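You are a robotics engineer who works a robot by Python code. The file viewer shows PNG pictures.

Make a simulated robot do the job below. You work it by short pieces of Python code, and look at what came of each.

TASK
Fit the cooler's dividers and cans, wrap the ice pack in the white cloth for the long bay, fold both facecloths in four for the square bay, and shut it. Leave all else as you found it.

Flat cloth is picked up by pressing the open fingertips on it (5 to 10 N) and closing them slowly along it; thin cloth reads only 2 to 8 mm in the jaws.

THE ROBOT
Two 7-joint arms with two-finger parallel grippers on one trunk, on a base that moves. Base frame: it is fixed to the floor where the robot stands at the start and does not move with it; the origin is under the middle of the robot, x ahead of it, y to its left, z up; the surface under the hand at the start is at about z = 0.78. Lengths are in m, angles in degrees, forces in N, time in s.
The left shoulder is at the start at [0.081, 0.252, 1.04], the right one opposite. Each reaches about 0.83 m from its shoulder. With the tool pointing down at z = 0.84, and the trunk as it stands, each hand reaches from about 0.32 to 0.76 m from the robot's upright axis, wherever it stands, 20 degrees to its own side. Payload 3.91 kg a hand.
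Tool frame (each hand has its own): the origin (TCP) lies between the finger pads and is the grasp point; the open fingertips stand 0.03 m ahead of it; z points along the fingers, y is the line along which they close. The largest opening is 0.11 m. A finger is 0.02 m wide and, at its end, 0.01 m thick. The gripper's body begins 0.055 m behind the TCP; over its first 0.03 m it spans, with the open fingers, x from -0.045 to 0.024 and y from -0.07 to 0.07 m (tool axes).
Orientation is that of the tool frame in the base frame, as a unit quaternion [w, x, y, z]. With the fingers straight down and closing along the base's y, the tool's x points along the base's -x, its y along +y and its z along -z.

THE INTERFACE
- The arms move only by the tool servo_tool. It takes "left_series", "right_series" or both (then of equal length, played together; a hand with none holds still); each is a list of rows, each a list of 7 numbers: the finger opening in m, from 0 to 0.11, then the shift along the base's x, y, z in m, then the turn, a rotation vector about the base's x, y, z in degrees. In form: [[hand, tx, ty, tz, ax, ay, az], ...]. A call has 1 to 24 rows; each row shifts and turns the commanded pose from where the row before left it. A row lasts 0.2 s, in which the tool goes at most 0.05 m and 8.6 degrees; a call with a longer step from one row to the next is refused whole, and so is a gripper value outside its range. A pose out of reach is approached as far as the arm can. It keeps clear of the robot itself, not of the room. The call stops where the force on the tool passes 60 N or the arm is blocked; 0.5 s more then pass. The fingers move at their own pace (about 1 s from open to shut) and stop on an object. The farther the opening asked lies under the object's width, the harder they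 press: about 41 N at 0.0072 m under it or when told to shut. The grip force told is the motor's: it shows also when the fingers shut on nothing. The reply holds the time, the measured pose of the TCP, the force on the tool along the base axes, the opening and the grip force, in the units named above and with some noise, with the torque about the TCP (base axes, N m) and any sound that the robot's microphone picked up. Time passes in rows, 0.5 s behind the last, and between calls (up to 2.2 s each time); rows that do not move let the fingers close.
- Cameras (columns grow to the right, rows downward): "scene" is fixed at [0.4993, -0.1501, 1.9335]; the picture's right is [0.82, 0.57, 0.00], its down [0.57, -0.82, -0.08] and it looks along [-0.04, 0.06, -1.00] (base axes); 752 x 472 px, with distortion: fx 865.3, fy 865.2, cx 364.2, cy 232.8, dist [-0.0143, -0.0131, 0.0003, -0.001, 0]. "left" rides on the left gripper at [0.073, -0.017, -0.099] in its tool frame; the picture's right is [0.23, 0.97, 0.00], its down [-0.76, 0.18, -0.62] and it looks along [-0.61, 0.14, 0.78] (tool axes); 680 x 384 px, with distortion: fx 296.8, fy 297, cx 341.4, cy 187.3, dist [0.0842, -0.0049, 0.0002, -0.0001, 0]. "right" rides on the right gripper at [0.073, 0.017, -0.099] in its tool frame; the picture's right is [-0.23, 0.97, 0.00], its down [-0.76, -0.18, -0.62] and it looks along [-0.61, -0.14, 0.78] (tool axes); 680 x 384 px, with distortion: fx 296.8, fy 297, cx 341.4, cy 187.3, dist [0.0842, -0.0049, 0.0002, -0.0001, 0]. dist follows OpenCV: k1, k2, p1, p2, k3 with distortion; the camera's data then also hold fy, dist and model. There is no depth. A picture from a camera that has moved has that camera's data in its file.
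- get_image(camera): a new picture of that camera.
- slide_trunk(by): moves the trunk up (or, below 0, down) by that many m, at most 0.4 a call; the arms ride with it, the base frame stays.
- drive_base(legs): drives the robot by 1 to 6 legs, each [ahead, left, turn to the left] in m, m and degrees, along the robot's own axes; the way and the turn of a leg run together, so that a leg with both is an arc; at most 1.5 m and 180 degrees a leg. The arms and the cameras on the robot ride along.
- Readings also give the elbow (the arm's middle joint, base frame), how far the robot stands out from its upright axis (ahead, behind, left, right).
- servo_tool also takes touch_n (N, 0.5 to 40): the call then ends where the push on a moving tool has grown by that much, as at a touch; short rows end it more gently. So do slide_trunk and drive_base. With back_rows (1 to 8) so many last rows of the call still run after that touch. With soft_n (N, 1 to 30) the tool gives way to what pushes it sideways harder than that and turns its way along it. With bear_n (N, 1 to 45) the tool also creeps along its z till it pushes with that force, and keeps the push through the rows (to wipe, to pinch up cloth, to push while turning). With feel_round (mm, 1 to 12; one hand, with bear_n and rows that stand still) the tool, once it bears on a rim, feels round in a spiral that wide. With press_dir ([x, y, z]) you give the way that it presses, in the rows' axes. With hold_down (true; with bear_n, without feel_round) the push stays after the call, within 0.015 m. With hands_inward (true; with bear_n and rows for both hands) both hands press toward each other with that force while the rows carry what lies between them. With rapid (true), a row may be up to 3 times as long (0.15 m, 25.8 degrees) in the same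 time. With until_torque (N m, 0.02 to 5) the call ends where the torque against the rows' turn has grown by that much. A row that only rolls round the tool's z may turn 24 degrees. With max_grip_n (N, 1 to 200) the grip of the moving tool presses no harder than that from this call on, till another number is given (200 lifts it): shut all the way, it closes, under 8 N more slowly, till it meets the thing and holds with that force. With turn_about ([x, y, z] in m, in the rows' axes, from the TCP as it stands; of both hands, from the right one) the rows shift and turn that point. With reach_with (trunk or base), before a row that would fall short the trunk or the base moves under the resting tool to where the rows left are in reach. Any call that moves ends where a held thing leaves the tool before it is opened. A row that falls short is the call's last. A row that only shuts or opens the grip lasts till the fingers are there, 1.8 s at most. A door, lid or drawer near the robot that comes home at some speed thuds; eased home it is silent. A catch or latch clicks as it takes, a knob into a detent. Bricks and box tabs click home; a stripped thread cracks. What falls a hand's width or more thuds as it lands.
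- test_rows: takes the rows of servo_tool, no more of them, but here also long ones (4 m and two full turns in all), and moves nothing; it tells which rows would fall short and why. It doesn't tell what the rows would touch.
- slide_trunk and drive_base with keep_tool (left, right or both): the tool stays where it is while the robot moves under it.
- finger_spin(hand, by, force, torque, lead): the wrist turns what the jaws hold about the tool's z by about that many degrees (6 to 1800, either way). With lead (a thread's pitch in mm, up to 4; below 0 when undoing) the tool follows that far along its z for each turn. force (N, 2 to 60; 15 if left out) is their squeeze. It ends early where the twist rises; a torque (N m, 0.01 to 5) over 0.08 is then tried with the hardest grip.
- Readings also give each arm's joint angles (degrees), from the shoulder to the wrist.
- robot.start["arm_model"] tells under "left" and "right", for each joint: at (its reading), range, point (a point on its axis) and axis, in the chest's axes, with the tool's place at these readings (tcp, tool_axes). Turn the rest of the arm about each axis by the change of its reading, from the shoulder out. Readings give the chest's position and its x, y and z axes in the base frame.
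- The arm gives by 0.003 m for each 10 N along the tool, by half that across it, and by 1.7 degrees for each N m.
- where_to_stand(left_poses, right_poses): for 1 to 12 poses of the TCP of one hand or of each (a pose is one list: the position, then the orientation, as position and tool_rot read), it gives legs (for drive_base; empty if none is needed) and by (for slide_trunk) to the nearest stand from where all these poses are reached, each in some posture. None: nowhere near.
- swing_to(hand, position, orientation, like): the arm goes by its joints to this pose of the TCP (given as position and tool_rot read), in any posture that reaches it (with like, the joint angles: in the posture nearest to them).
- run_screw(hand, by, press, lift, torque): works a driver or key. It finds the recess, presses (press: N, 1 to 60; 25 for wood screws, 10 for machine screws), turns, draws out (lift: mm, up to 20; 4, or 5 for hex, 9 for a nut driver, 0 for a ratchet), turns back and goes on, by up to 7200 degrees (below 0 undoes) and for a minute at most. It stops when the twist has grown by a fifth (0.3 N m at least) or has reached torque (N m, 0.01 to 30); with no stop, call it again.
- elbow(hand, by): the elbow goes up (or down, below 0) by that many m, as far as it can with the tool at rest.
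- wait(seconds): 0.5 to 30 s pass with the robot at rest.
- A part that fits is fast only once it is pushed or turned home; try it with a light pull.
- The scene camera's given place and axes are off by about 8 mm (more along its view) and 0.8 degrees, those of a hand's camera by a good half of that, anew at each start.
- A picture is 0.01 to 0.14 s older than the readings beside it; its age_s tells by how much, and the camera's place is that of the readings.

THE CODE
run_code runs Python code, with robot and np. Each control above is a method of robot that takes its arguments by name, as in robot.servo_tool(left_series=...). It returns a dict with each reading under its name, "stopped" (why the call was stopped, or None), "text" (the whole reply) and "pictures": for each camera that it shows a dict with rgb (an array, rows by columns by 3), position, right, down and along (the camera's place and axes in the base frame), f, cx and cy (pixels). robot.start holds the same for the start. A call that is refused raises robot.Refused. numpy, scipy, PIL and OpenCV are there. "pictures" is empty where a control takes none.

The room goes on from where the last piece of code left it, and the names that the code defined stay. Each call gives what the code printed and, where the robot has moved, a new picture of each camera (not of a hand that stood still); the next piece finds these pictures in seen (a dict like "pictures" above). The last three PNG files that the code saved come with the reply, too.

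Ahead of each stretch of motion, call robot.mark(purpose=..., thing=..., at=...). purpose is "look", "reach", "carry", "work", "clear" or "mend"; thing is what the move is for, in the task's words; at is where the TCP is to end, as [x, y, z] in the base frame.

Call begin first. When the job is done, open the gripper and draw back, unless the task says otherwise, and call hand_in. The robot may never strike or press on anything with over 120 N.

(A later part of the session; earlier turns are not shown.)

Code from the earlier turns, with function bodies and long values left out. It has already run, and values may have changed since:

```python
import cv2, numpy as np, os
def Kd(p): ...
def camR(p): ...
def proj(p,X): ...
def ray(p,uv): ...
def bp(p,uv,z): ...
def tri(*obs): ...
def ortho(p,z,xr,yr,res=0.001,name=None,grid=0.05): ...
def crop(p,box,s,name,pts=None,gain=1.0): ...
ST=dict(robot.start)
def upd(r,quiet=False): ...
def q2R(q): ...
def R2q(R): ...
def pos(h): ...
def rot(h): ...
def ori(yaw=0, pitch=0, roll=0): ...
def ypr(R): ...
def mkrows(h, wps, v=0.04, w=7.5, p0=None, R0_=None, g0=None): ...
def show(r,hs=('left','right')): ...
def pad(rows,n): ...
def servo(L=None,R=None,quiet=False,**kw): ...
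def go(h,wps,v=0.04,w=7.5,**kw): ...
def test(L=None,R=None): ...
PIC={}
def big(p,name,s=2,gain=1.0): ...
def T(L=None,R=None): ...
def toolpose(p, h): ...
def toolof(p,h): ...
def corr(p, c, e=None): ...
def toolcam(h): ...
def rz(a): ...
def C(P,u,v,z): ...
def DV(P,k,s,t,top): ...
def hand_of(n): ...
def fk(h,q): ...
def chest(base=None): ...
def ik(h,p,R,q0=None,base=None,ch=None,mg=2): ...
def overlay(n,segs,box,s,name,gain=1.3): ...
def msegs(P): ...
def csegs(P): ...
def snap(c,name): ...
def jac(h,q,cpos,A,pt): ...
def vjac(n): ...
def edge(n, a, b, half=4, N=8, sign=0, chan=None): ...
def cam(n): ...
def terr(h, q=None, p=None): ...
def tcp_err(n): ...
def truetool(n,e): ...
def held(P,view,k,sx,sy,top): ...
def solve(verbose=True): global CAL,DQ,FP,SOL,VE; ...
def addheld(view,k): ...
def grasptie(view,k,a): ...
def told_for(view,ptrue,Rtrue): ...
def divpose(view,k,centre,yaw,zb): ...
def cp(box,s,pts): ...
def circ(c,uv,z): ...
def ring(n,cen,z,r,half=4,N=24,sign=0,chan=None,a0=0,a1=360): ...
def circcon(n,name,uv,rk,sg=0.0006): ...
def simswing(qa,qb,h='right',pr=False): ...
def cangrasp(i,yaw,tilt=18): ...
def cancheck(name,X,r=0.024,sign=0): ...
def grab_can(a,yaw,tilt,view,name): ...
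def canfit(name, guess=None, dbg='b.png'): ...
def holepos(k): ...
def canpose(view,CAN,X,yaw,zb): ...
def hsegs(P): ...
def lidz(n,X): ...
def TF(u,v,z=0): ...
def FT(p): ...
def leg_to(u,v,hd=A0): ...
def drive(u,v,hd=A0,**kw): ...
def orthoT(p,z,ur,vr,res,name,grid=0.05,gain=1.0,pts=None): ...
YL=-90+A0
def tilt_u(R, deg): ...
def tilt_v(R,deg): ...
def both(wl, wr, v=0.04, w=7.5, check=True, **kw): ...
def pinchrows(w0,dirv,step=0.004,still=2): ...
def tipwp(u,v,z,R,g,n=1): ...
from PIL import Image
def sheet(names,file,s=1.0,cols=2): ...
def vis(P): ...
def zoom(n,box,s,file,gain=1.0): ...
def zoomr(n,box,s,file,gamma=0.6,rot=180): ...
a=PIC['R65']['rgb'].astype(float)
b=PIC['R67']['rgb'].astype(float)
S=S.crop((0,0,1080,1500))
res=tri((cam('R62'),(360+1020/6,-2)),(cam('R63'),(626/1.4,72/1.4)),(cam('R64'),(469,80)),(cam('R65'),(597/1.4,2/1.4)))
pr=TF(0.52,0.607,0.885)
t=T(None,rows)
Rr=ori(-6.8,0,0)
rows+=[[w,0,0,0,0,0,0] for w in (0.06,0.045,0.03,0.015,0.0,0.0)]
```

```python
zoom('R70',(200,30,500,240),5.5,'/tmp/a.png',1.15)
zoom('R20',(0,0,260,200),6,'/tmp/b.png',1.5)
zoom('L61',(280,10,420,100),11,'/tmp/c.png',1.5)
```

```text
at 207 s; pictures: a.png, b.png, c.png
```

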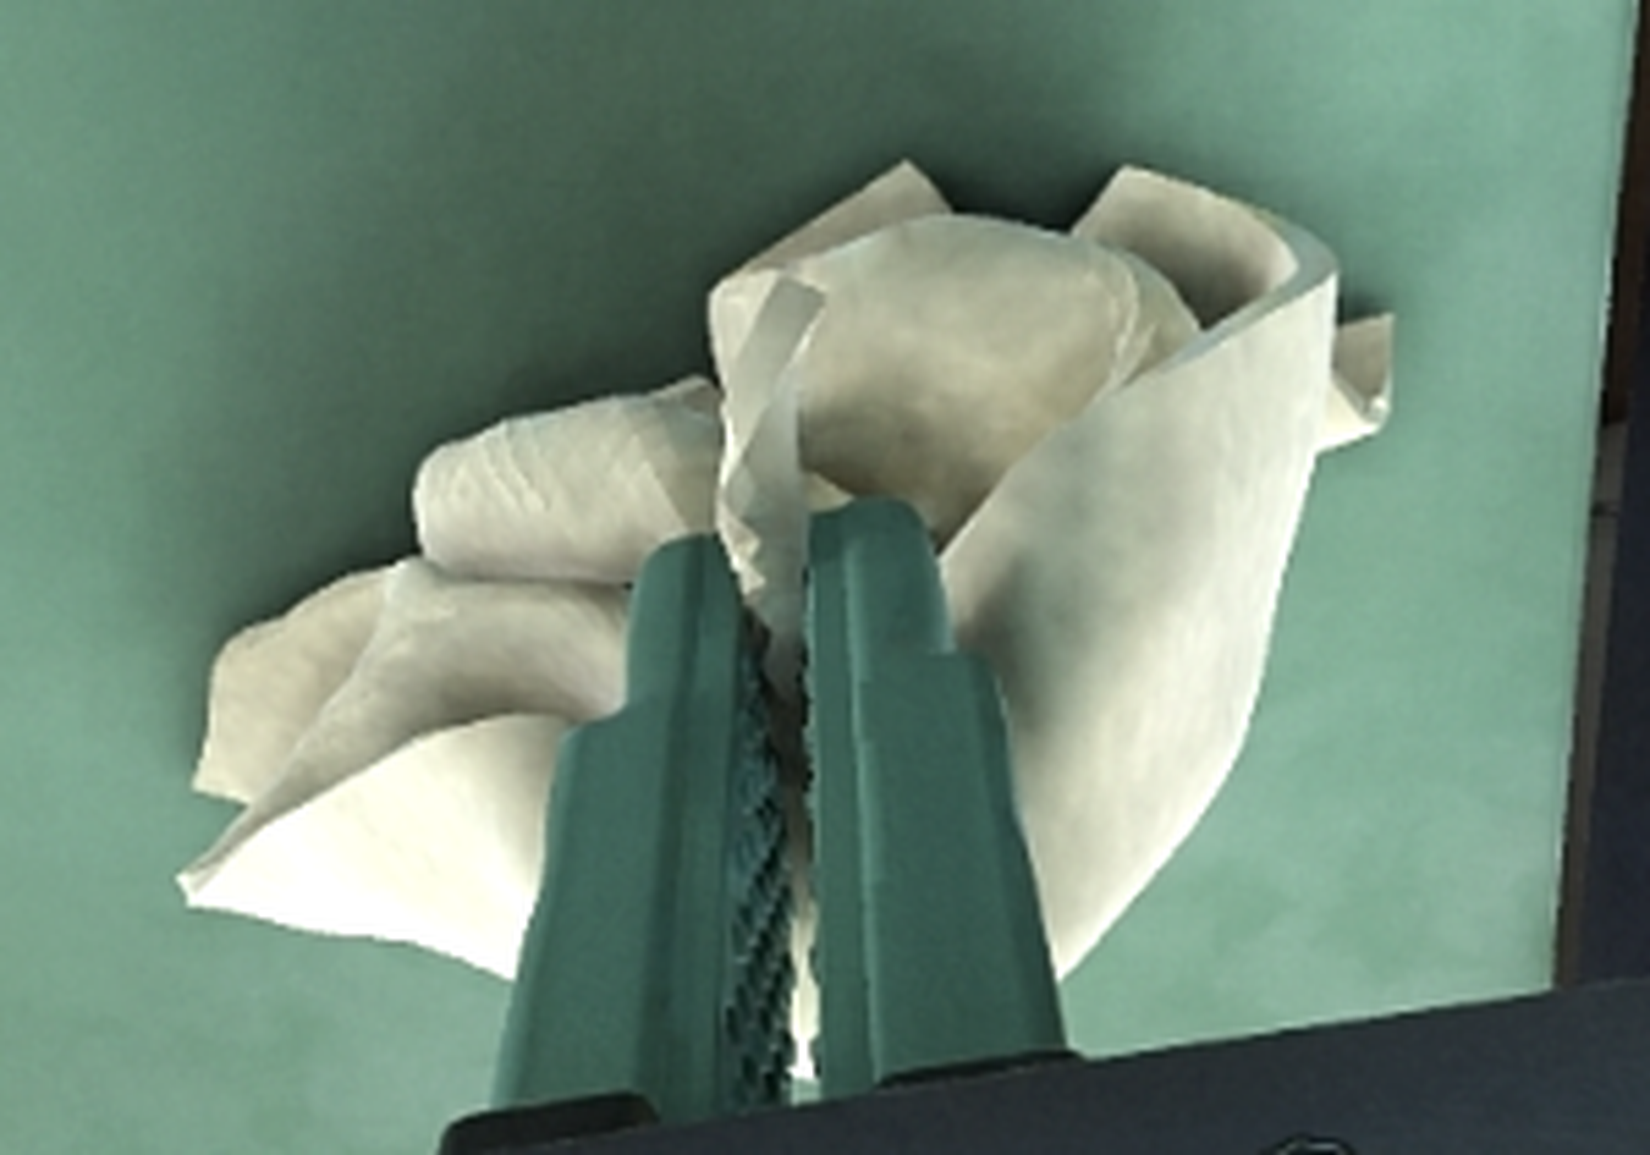

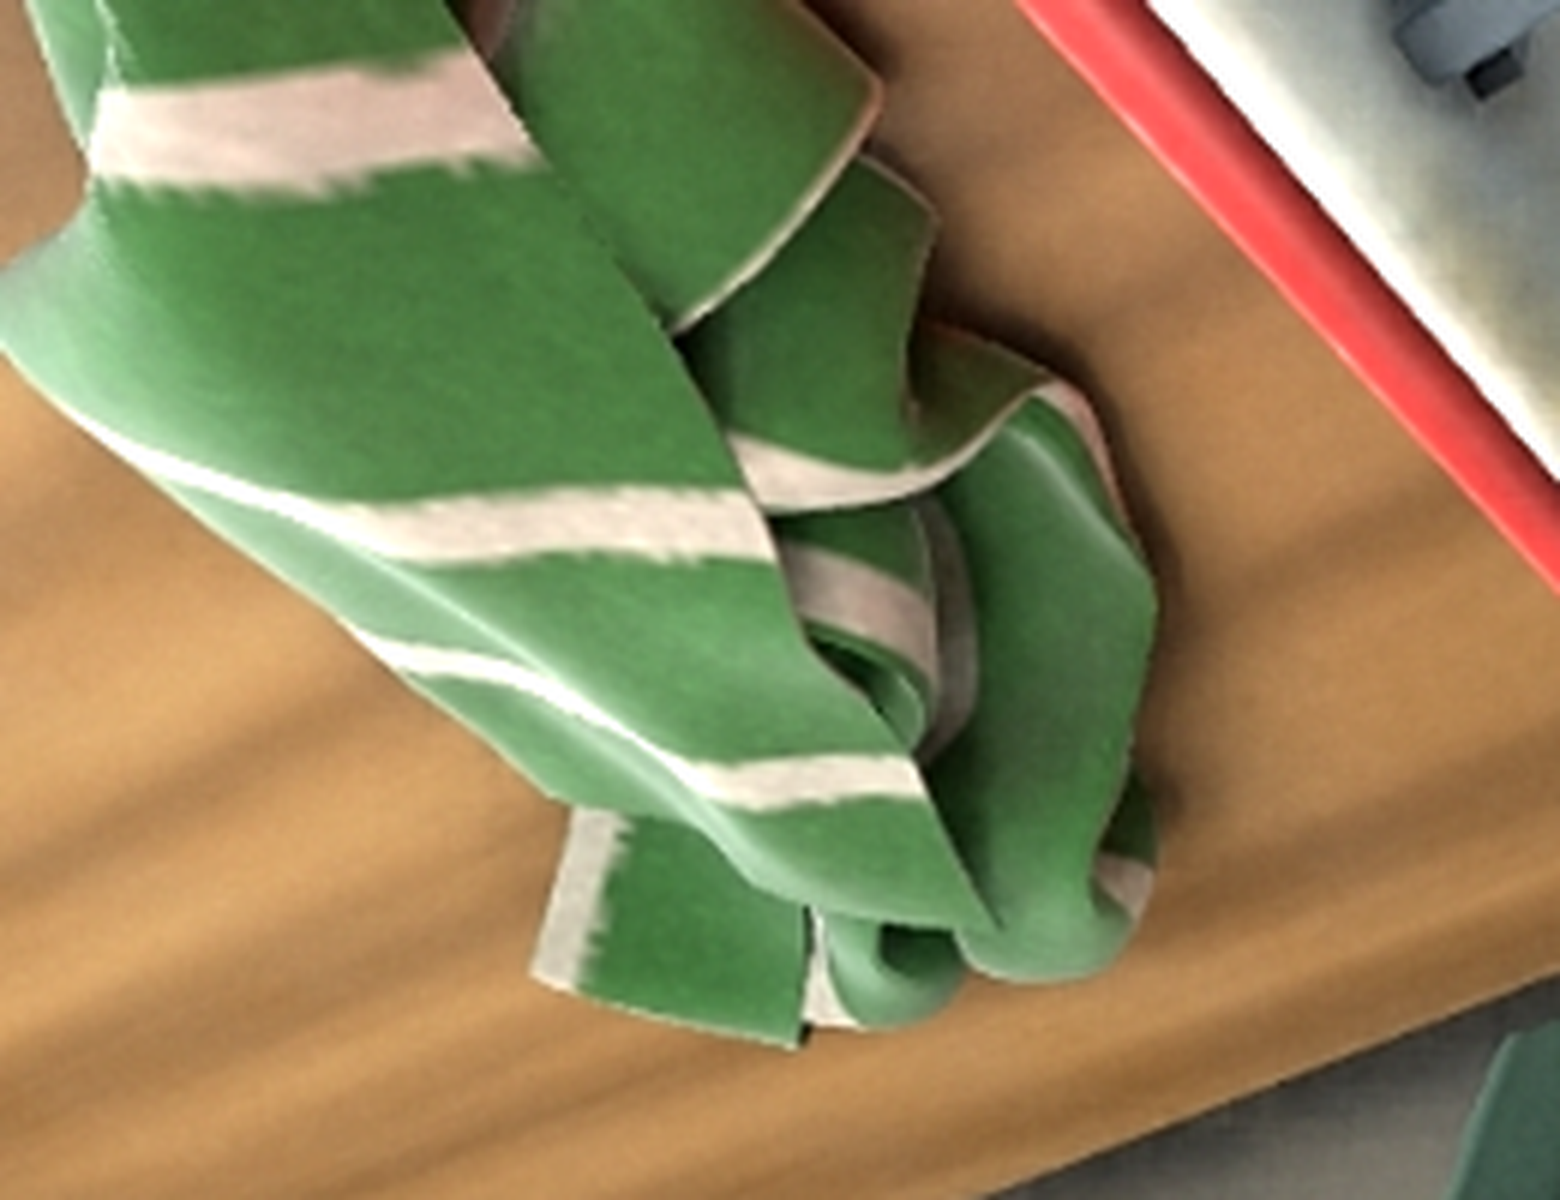

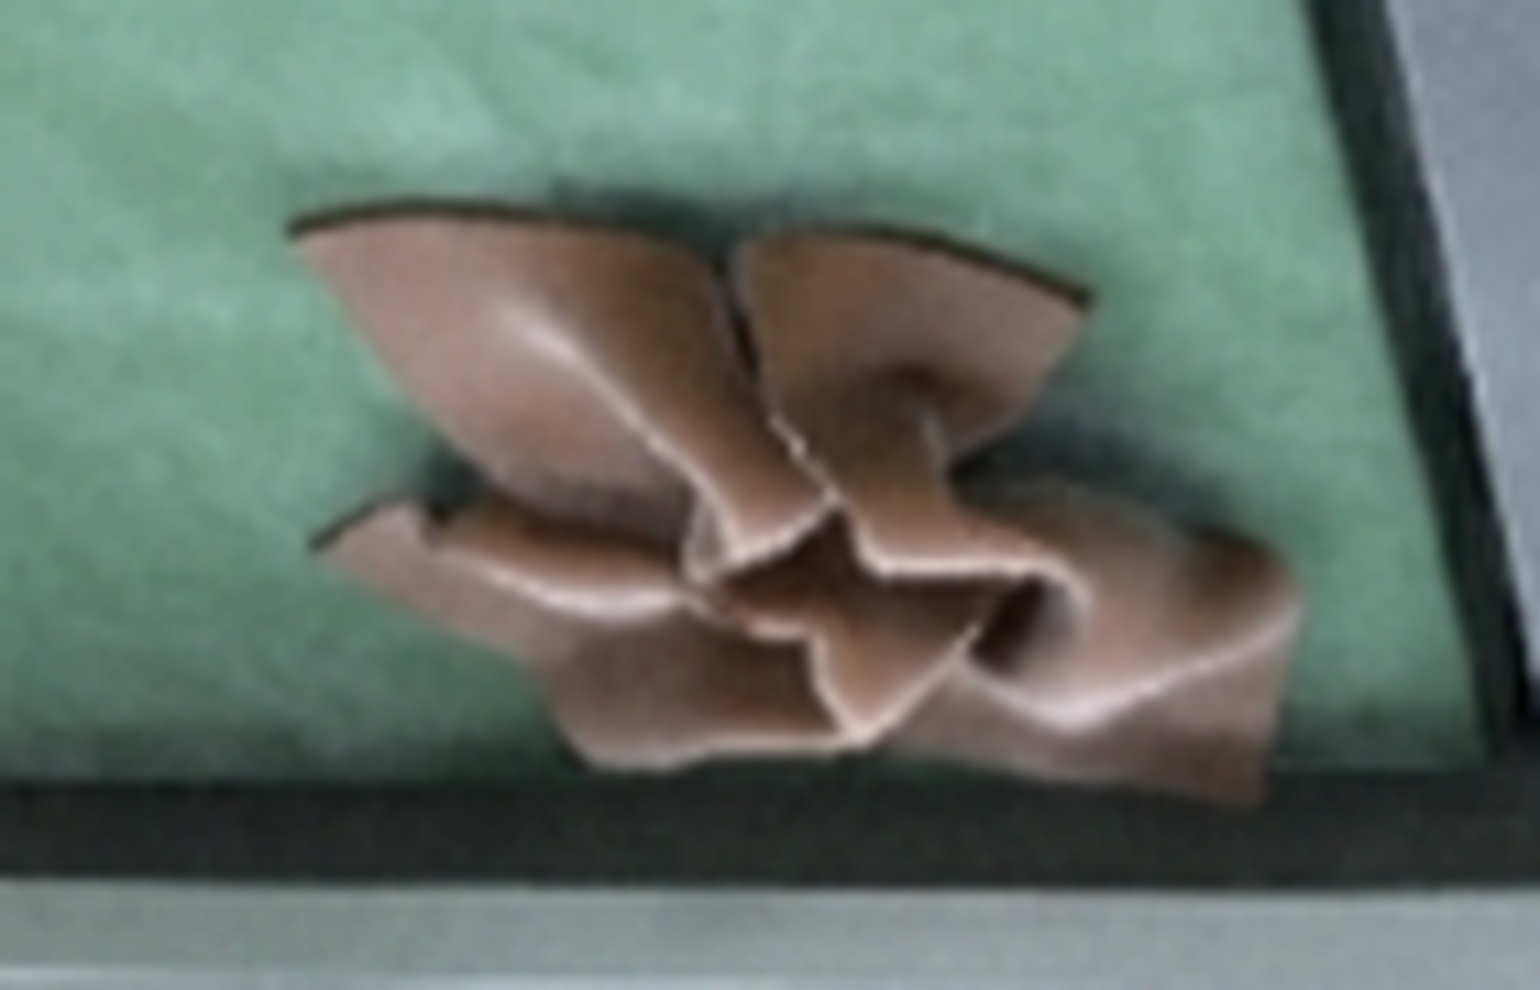

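```python
wr=[(TF(0.56,0.595,1.05),ori(-6.8,12,0),0.0),(TF(0.58,0.585,1.23),ori(-6.8,38,0),0.0)]
wl=[(TF(0.545,0.98,1.0),ori(-100,22,0),0.06),(TF(0.55,0.94,1.07),ori(-105,46,0),0.08)]
robot.mark(purpose='work',thing='facecloth',at=[float(x) for x in TF(0.58,0.585,1.23)])
both(wl,wr,v=0.03,w=6)
snap('right','R71'); snap('left','L71'); snap('scene','S71')
zoomr('L71',(140,0,540,260),4,'/tmp/a.png',0.8)
```

```text
t 209.5 stopped: None
  left [0.6573 0.8683 1.0701] ypr [-105.1   45.8    0. ] F [0.0, -0.4, -0.1] T [0.03, -0.01, 0.0] w 0.0801 gf 0.0 
    q [127.1, 44.3, -64.2, 115.3, 122.9, -71.5, -22.5] elb [0.6242, 1.27, 1.069]
  right [0.6449 0.5119 1.2291] ypr [-6.8 37.9  0.2] F [0.5, -0.1, -0.4] T [-0.01, 0.06, -0.01] w 0.0045 gf 40.6 
    q [163.5, 54.9, -72.6, 108.8, 97.6, -107.6, 55.2] elb [0.4121, 0.3151, 1.1849]
   left joints allow a turn about the tool's z of [160.0, -220.0]
   right joints allow a turn about the tool's z of [110.0, -220.0]
   stops so far 1
at 210 s; pictures: scene, right, left, a.png
```

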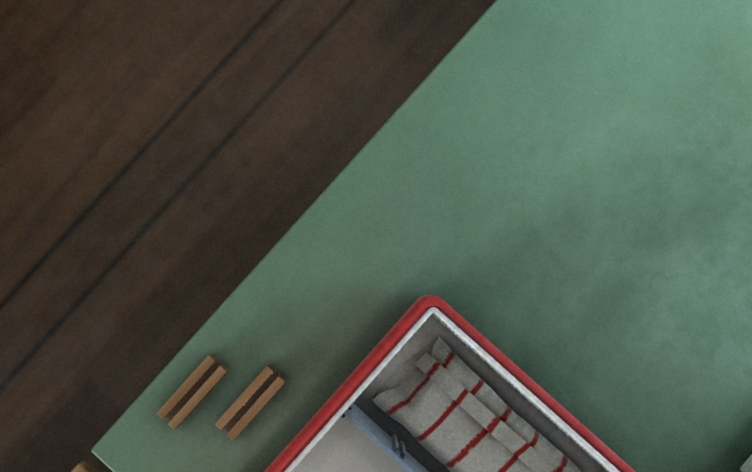

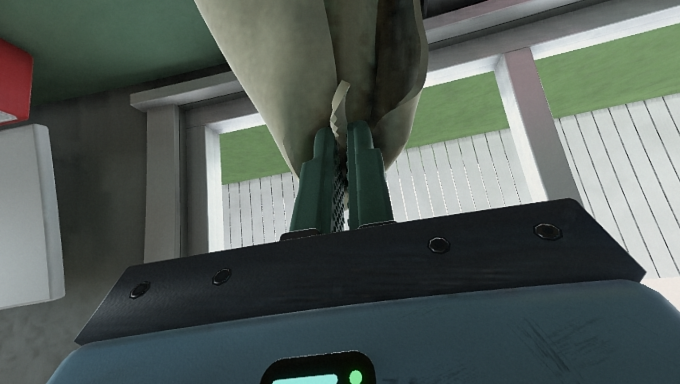

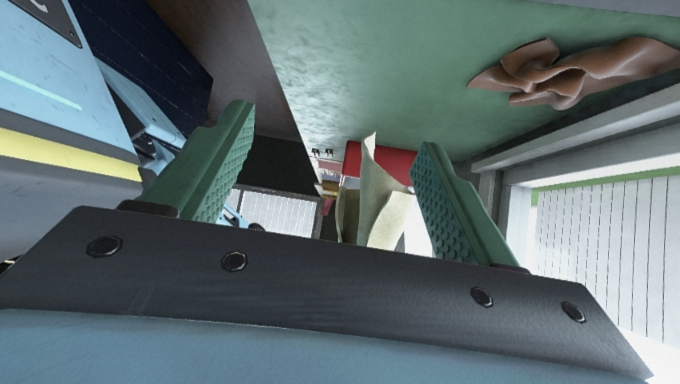

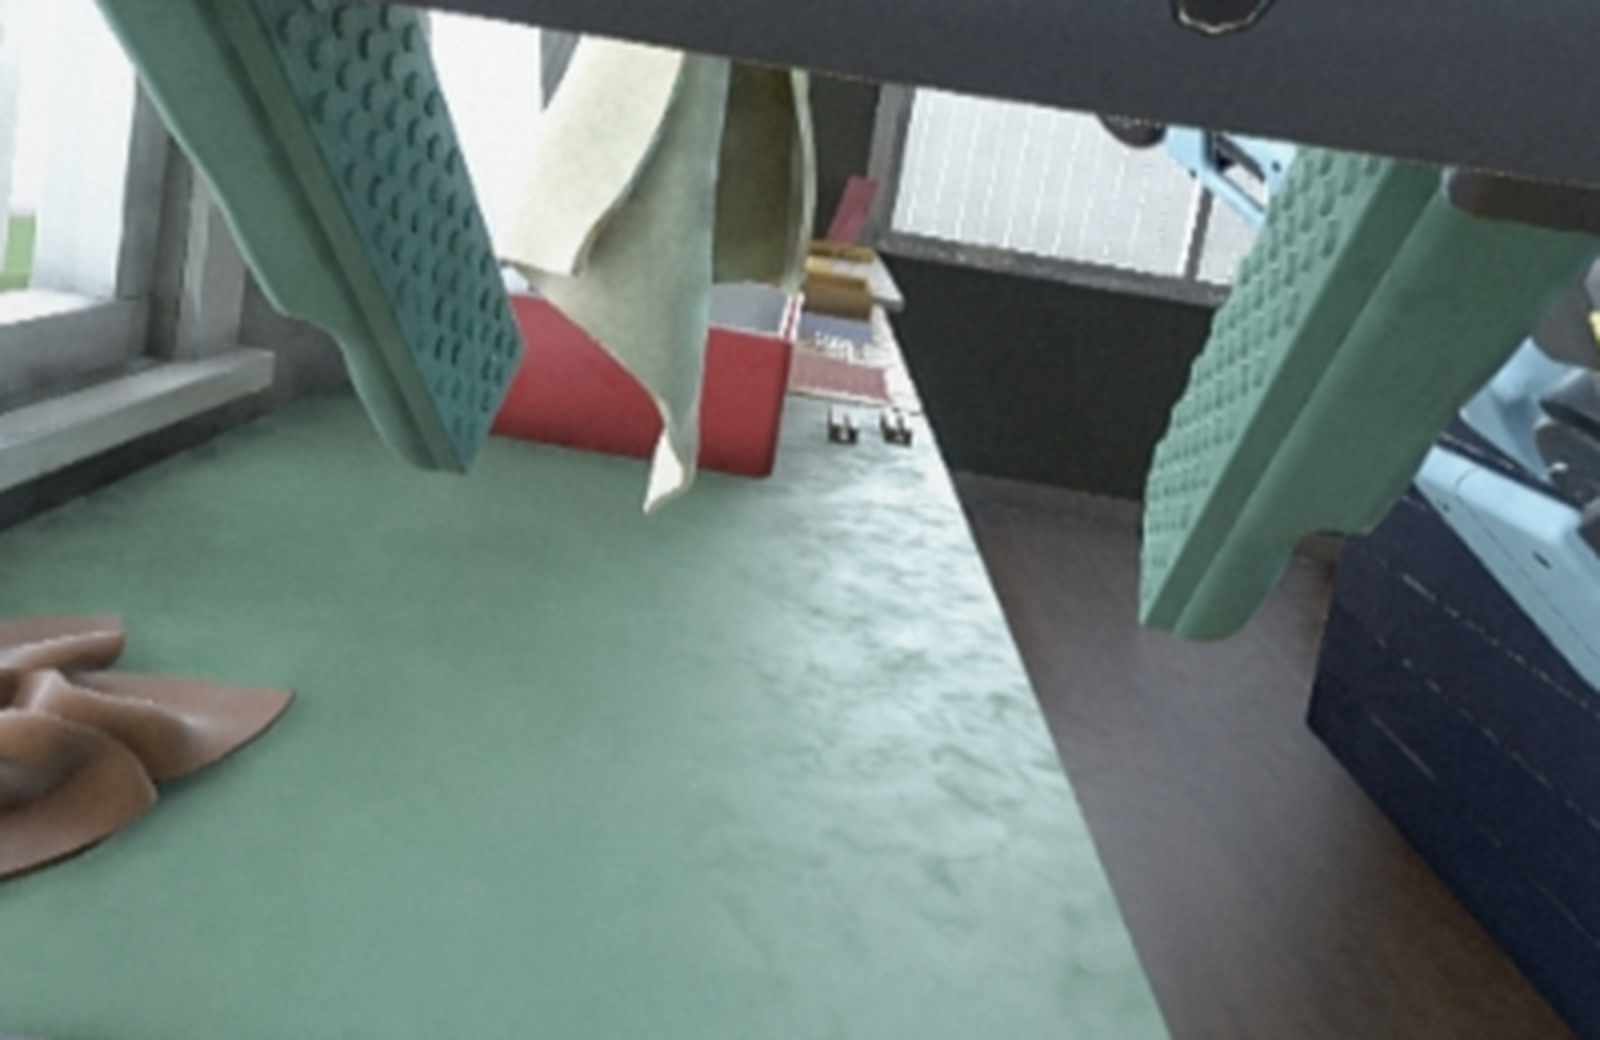

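```python
def bpv(c,px,v):
    o=FT(np.array(c['position'])); a=FT(np.array(c['position'])+ray(c,px)[0]); d=a-o
    return o+d*(v-o[1])/d[1]
c=cam('L71')
tip=FT(pos('right')+0.025*rot('right')[:,2]); print('tip',tip)
for nm,px in [('bottom',(378,132)),('side1',(396.2,192.5)),('fold',(414,194)),('side2',(340,186))]:
    for v in (0.54,0.585,0.63):
        P=bpv(c,px,v); print(nm,P.round(3),'dist to tip %.3f'%np.linalg.norm(P-tip))
snap('left','L72'); zoomr('L72',(310,110,450,260),10,'/tmp/a.png',0.9)
zoomr('L72',(450,20,680,130),7,'/tmp/b.png',0.8)
```

```text
Traceback (most recent call last):
  File "code102", line 6, in <module>
    tip=FT(pos('right')+0.025*rot('right')[:,2]); print('tip',tip)
                              ~~~~~~~~~~~~^^^^^
TypeError: Single rotation is not subscriptable.
at 210 s; pictures: none, as the robot has not moved
```

```python
def tipp(h,d=0.025): return pos(h)+d*rot(h).as_matrix()[:,2]
tip=FT(tipp('right')); print('tip',tip)
for nm,px in [('bottom',(378,132)),('side1',(396.2,192.5)),('fold',(414,194)),('side2',(340,186))]:
    for v in (0.54,0.585,0.63):
        P=bpv(c,px,v); print(nm,P.round(3),'dist to tip %.3f'%np.linalg.norm(P-tip))
snap('left','L72'); zoomr('L72',(310,110,450,260),10,'/tmp/a.png',0.9)
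zoomr('L72',(450,20,680,130),7,'/tmp/b.png',0.8)
```

```text
tip [0.59510222 0.58471811 1.20936725]
bottom [0.603 0.54  0.921] dist to tip 0.292
bottom [0.599 0.585 0.935] dist to tip 0.274
bottom [0.595 0.63  0.95 ] dist to tip 0.263
side1 [0.652 0.54  1.024] dist to tip 0.199
side1 [0.643 0.585 1.029] dist to tip 0.187
side1 [0.635 0.63  1.035] dist to tip 0.185
fold [0.683 0.54  1.021] dist to tip 0.213
fold [0.672 0.585 1.027] dist to tip 0.198
fold [0.661 0.63  1.032] dist to tip 0.194
side2 [0.552 0.54  1.029] dist to tip 0.191
side2 [0.552 0.585 1.034] dist to tip 0.180
side2 [0.552 0.63  1.039] dist to tip 0.181
at 212 s; pictures: a.png, b.png
```

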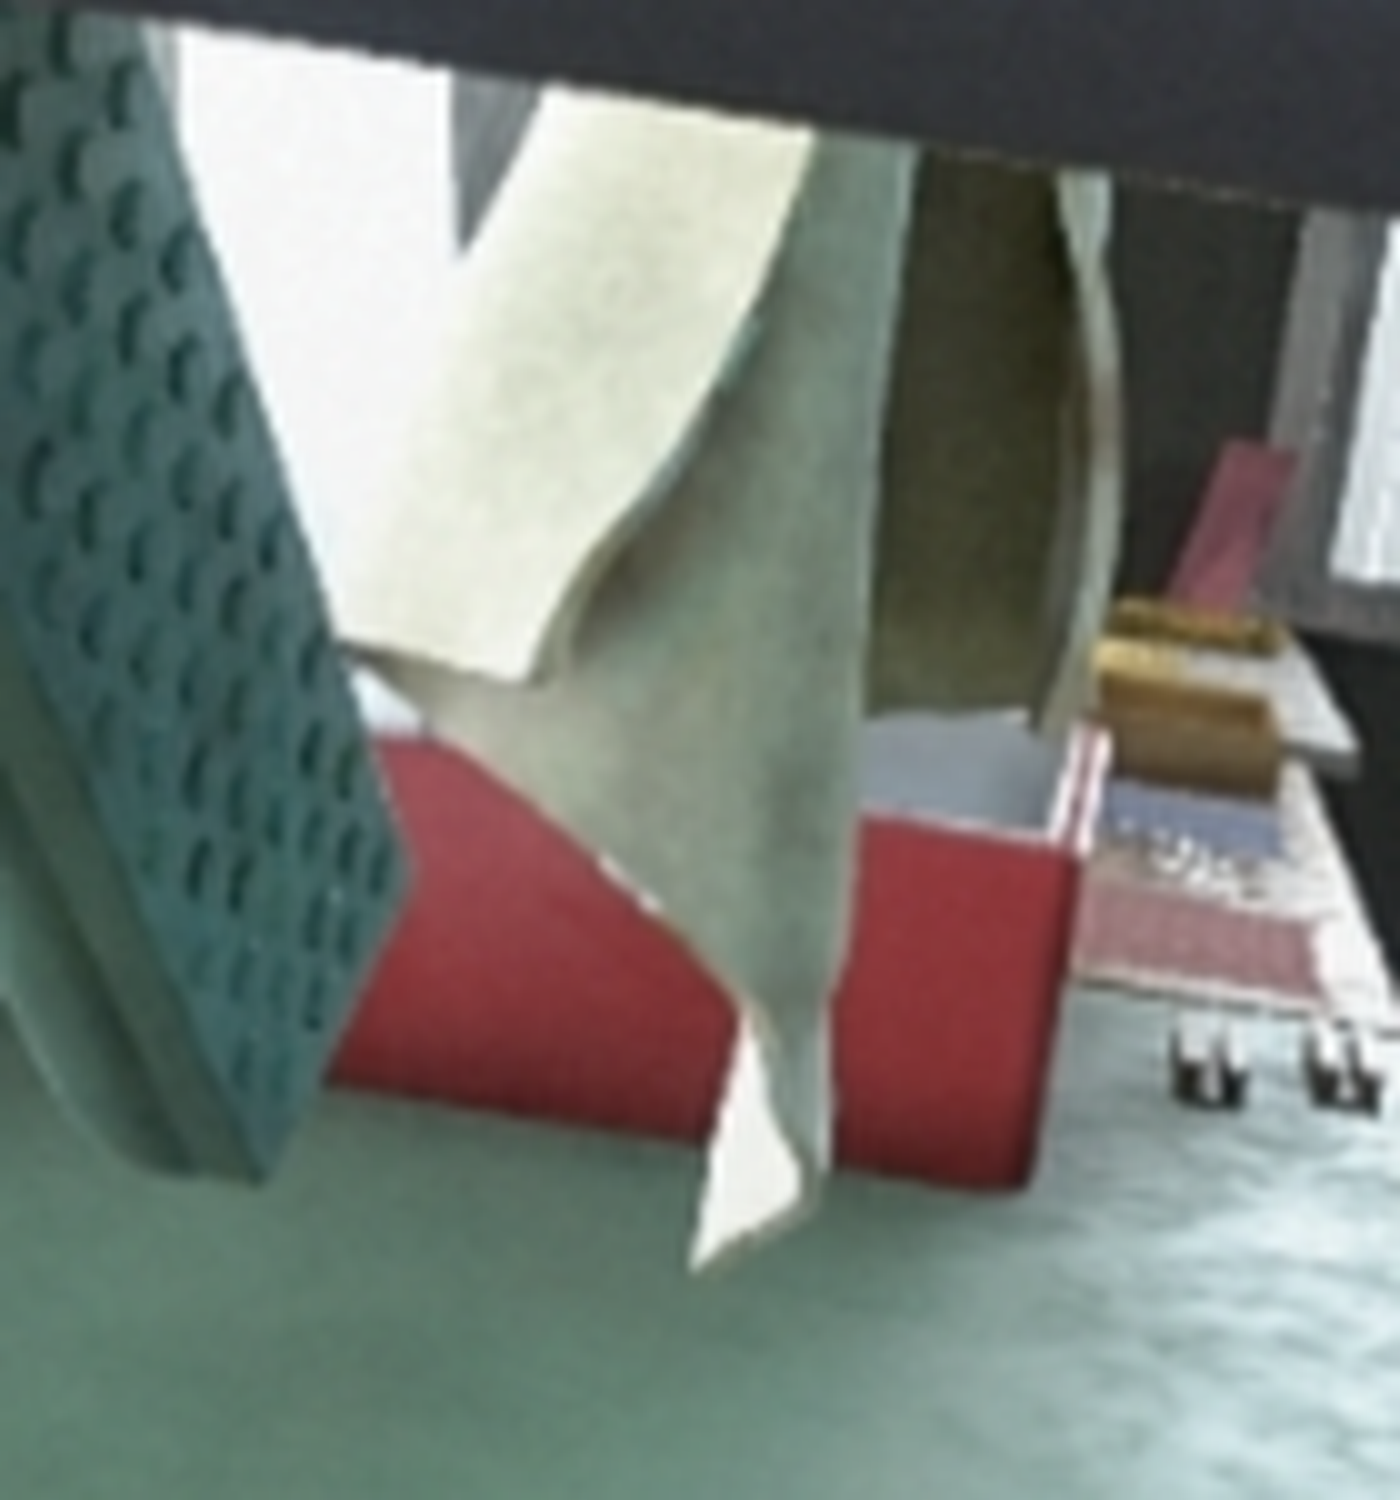

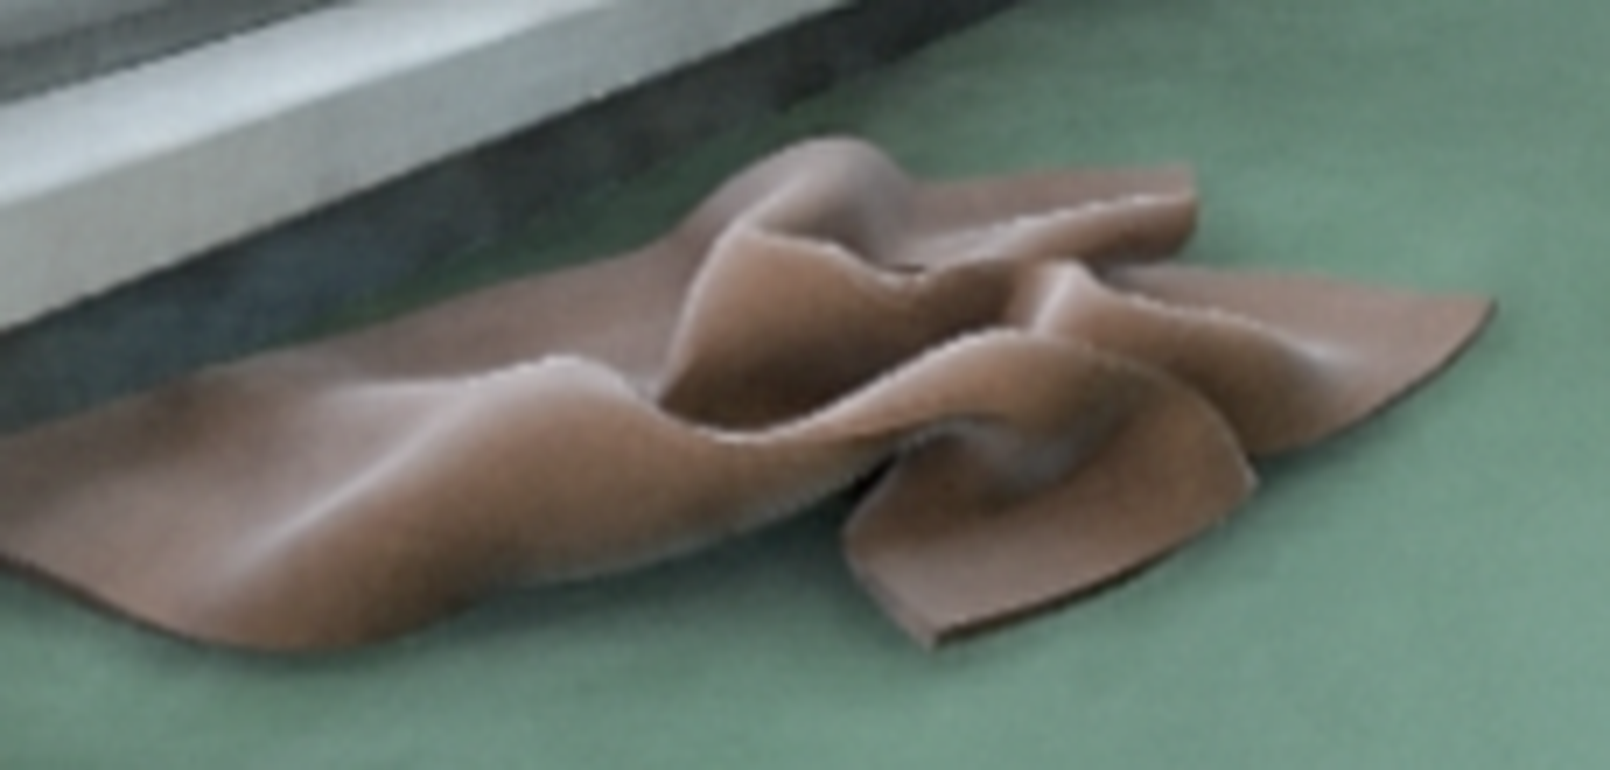

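```python
Rl=ori(YL,85,0); pl=TF(0.552,0.755,1.05)
print(ik('left',pl,Rl,ST['left_joint angles'],ST['robot x, y, heading']))
rows=mkrows('left',[(pl,Rl,0.045)],v=0.04,w=8)
t=T(rows,None); print(t)
if 'every' in t:
    robot.mark(purpose='reach',thing='facecloth',at=[float(x) for x in TF(0.552,0.62,1.05)])
    servo(rows,None)
    snap('left','L73'); snap('right','R73')
    zoomr('L73',(160,0,520,260),4.5,'/tmp/a.png',0.8)
    zoom('R73',(180,0,480,200),5,'/tmp/b.png',1.5)
```

```text
(array([102.6,  22.3, -62.7, 117.8,  83.2, -30.3,  -2.3]), 0.0, 0.0, array([0.657, 1.154, 0.94 ]))
every row is in reach
t 214.0 stopped: None
  left [0.637  0.6839 1.0508] ypr [-96.9  85.1  -0.2] F [0.1, -0.4, -0.3] T [-0.05, 0.01, -0.03] w 0.045 gf 0.1 
    q [112.8, 26.0, -73.7, 117.7, 87.4, -19.5, -0.7] elb [0.665, 1.1709, 0.9911]
   left joints allow a turn about the tool's z of [360.0, -180.0]
   stops so far 1
at 214 s; pictures: scene, left, a.png, b.png
```

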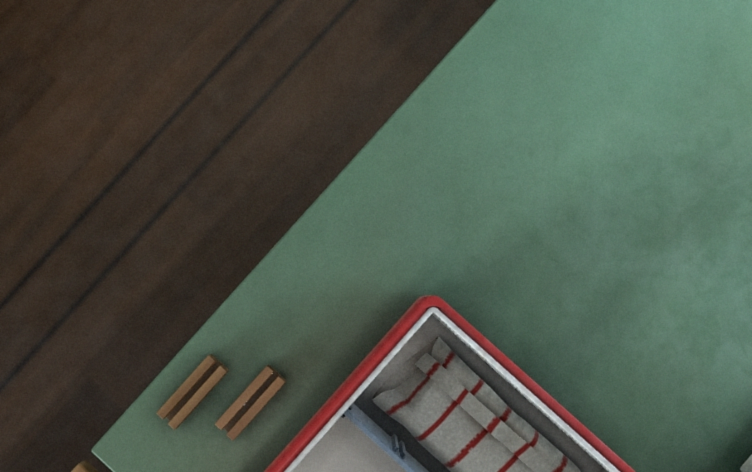

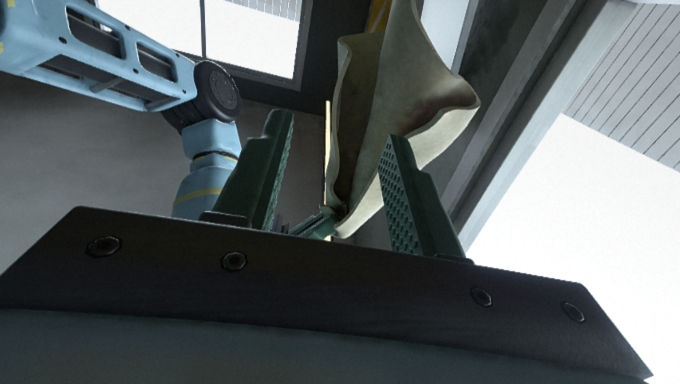

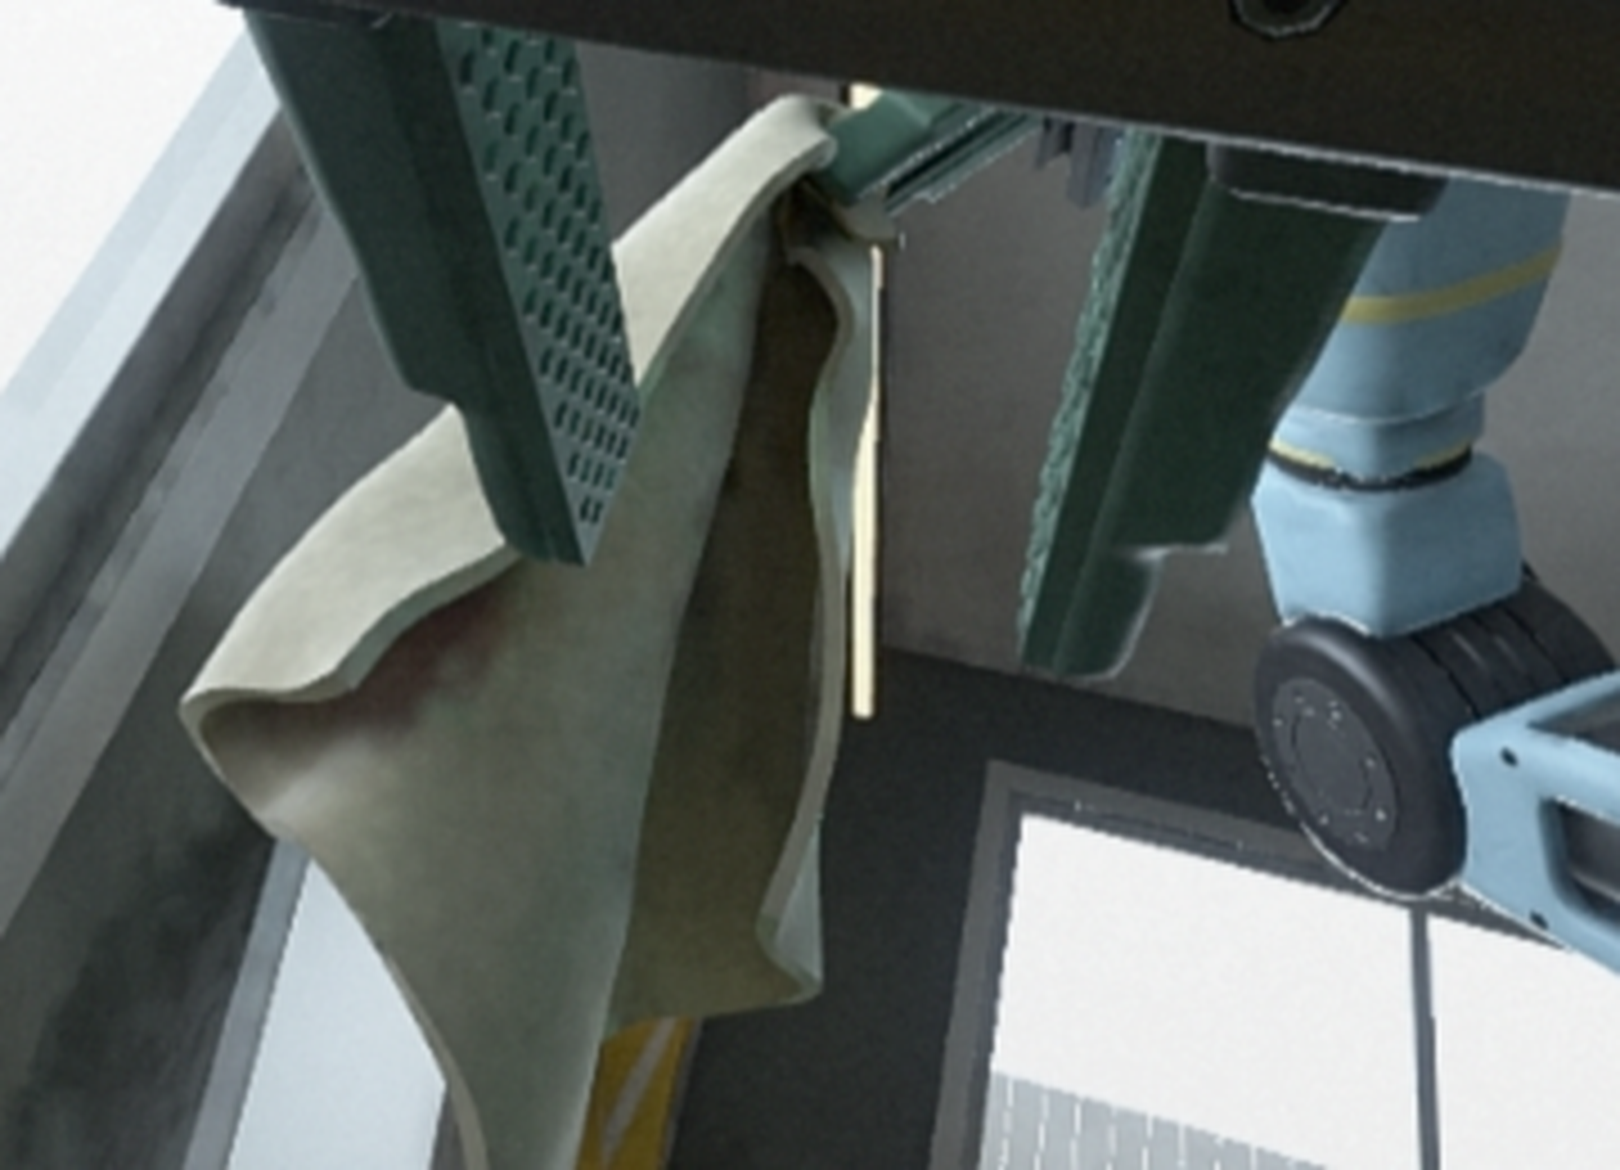

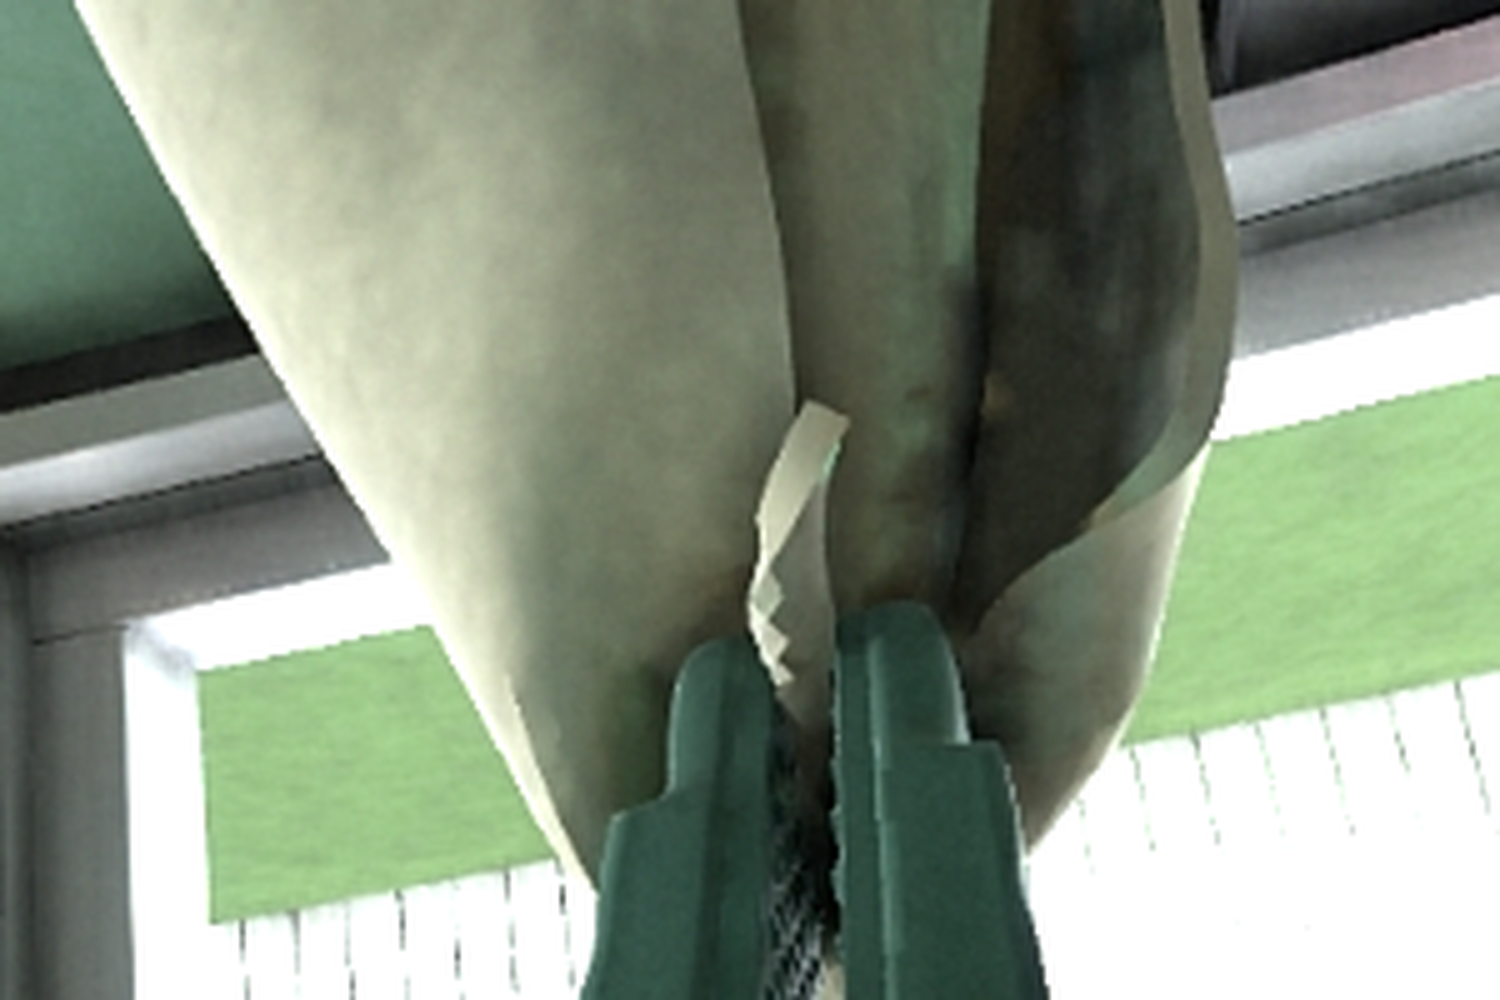

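```python
a=cam('L72'); b=cam('L73')
for nm,p1,p2 in [('S2',(346.5,187.5),(350.7,52.2)),('S2fold',(342,187),(338.9,40)),('S1',(397,191.8),(442.2,106.7)),('S1fold',(415.5,195.5),(478.9,103.3))]:
    P,e=tri((a,p1),(b,p2)); print(nm,FT(P).round(3),e,'dist %.3f'%np.linalg.norm(FT(P)-tip))
snap('left','L74')
print(np.abs(PIC['L73']['rgb'].astype(float)-PIC['L74']['rgb'])[:200,300:500].mean())
zoomr('L74',(300,0,500,160),8,'/tmp/a.png',0.6)
zoomr('L71',(310,110,450,260),10,'/tmp/b.png',0.7)
print(terr('left'),terr('right'))
```

```text
S2 [0.563 0.572 1.033] [0.0001, 0.0001] dist 0.180
S2fold [0.554 0.54  1.03 ] [0.0019, 0.0019] dist 0.189
S1 [0.629 0.657 1.038] [0.0027, 0.0027] dist 0.189
S1fold [0.661 0.638 1.035] [0.0009, 0.0009] dist 0.193
6.596233333333333
[ 0.00151734  0.00071497 -0.00071873  0.00251911  0.00024894  0.00355361] [-0.00077679 -0.00303227  0.00187194  0.00409428 -0.00269672 -0.00910766]
at 215 s; pictures: a.png, b.png
```

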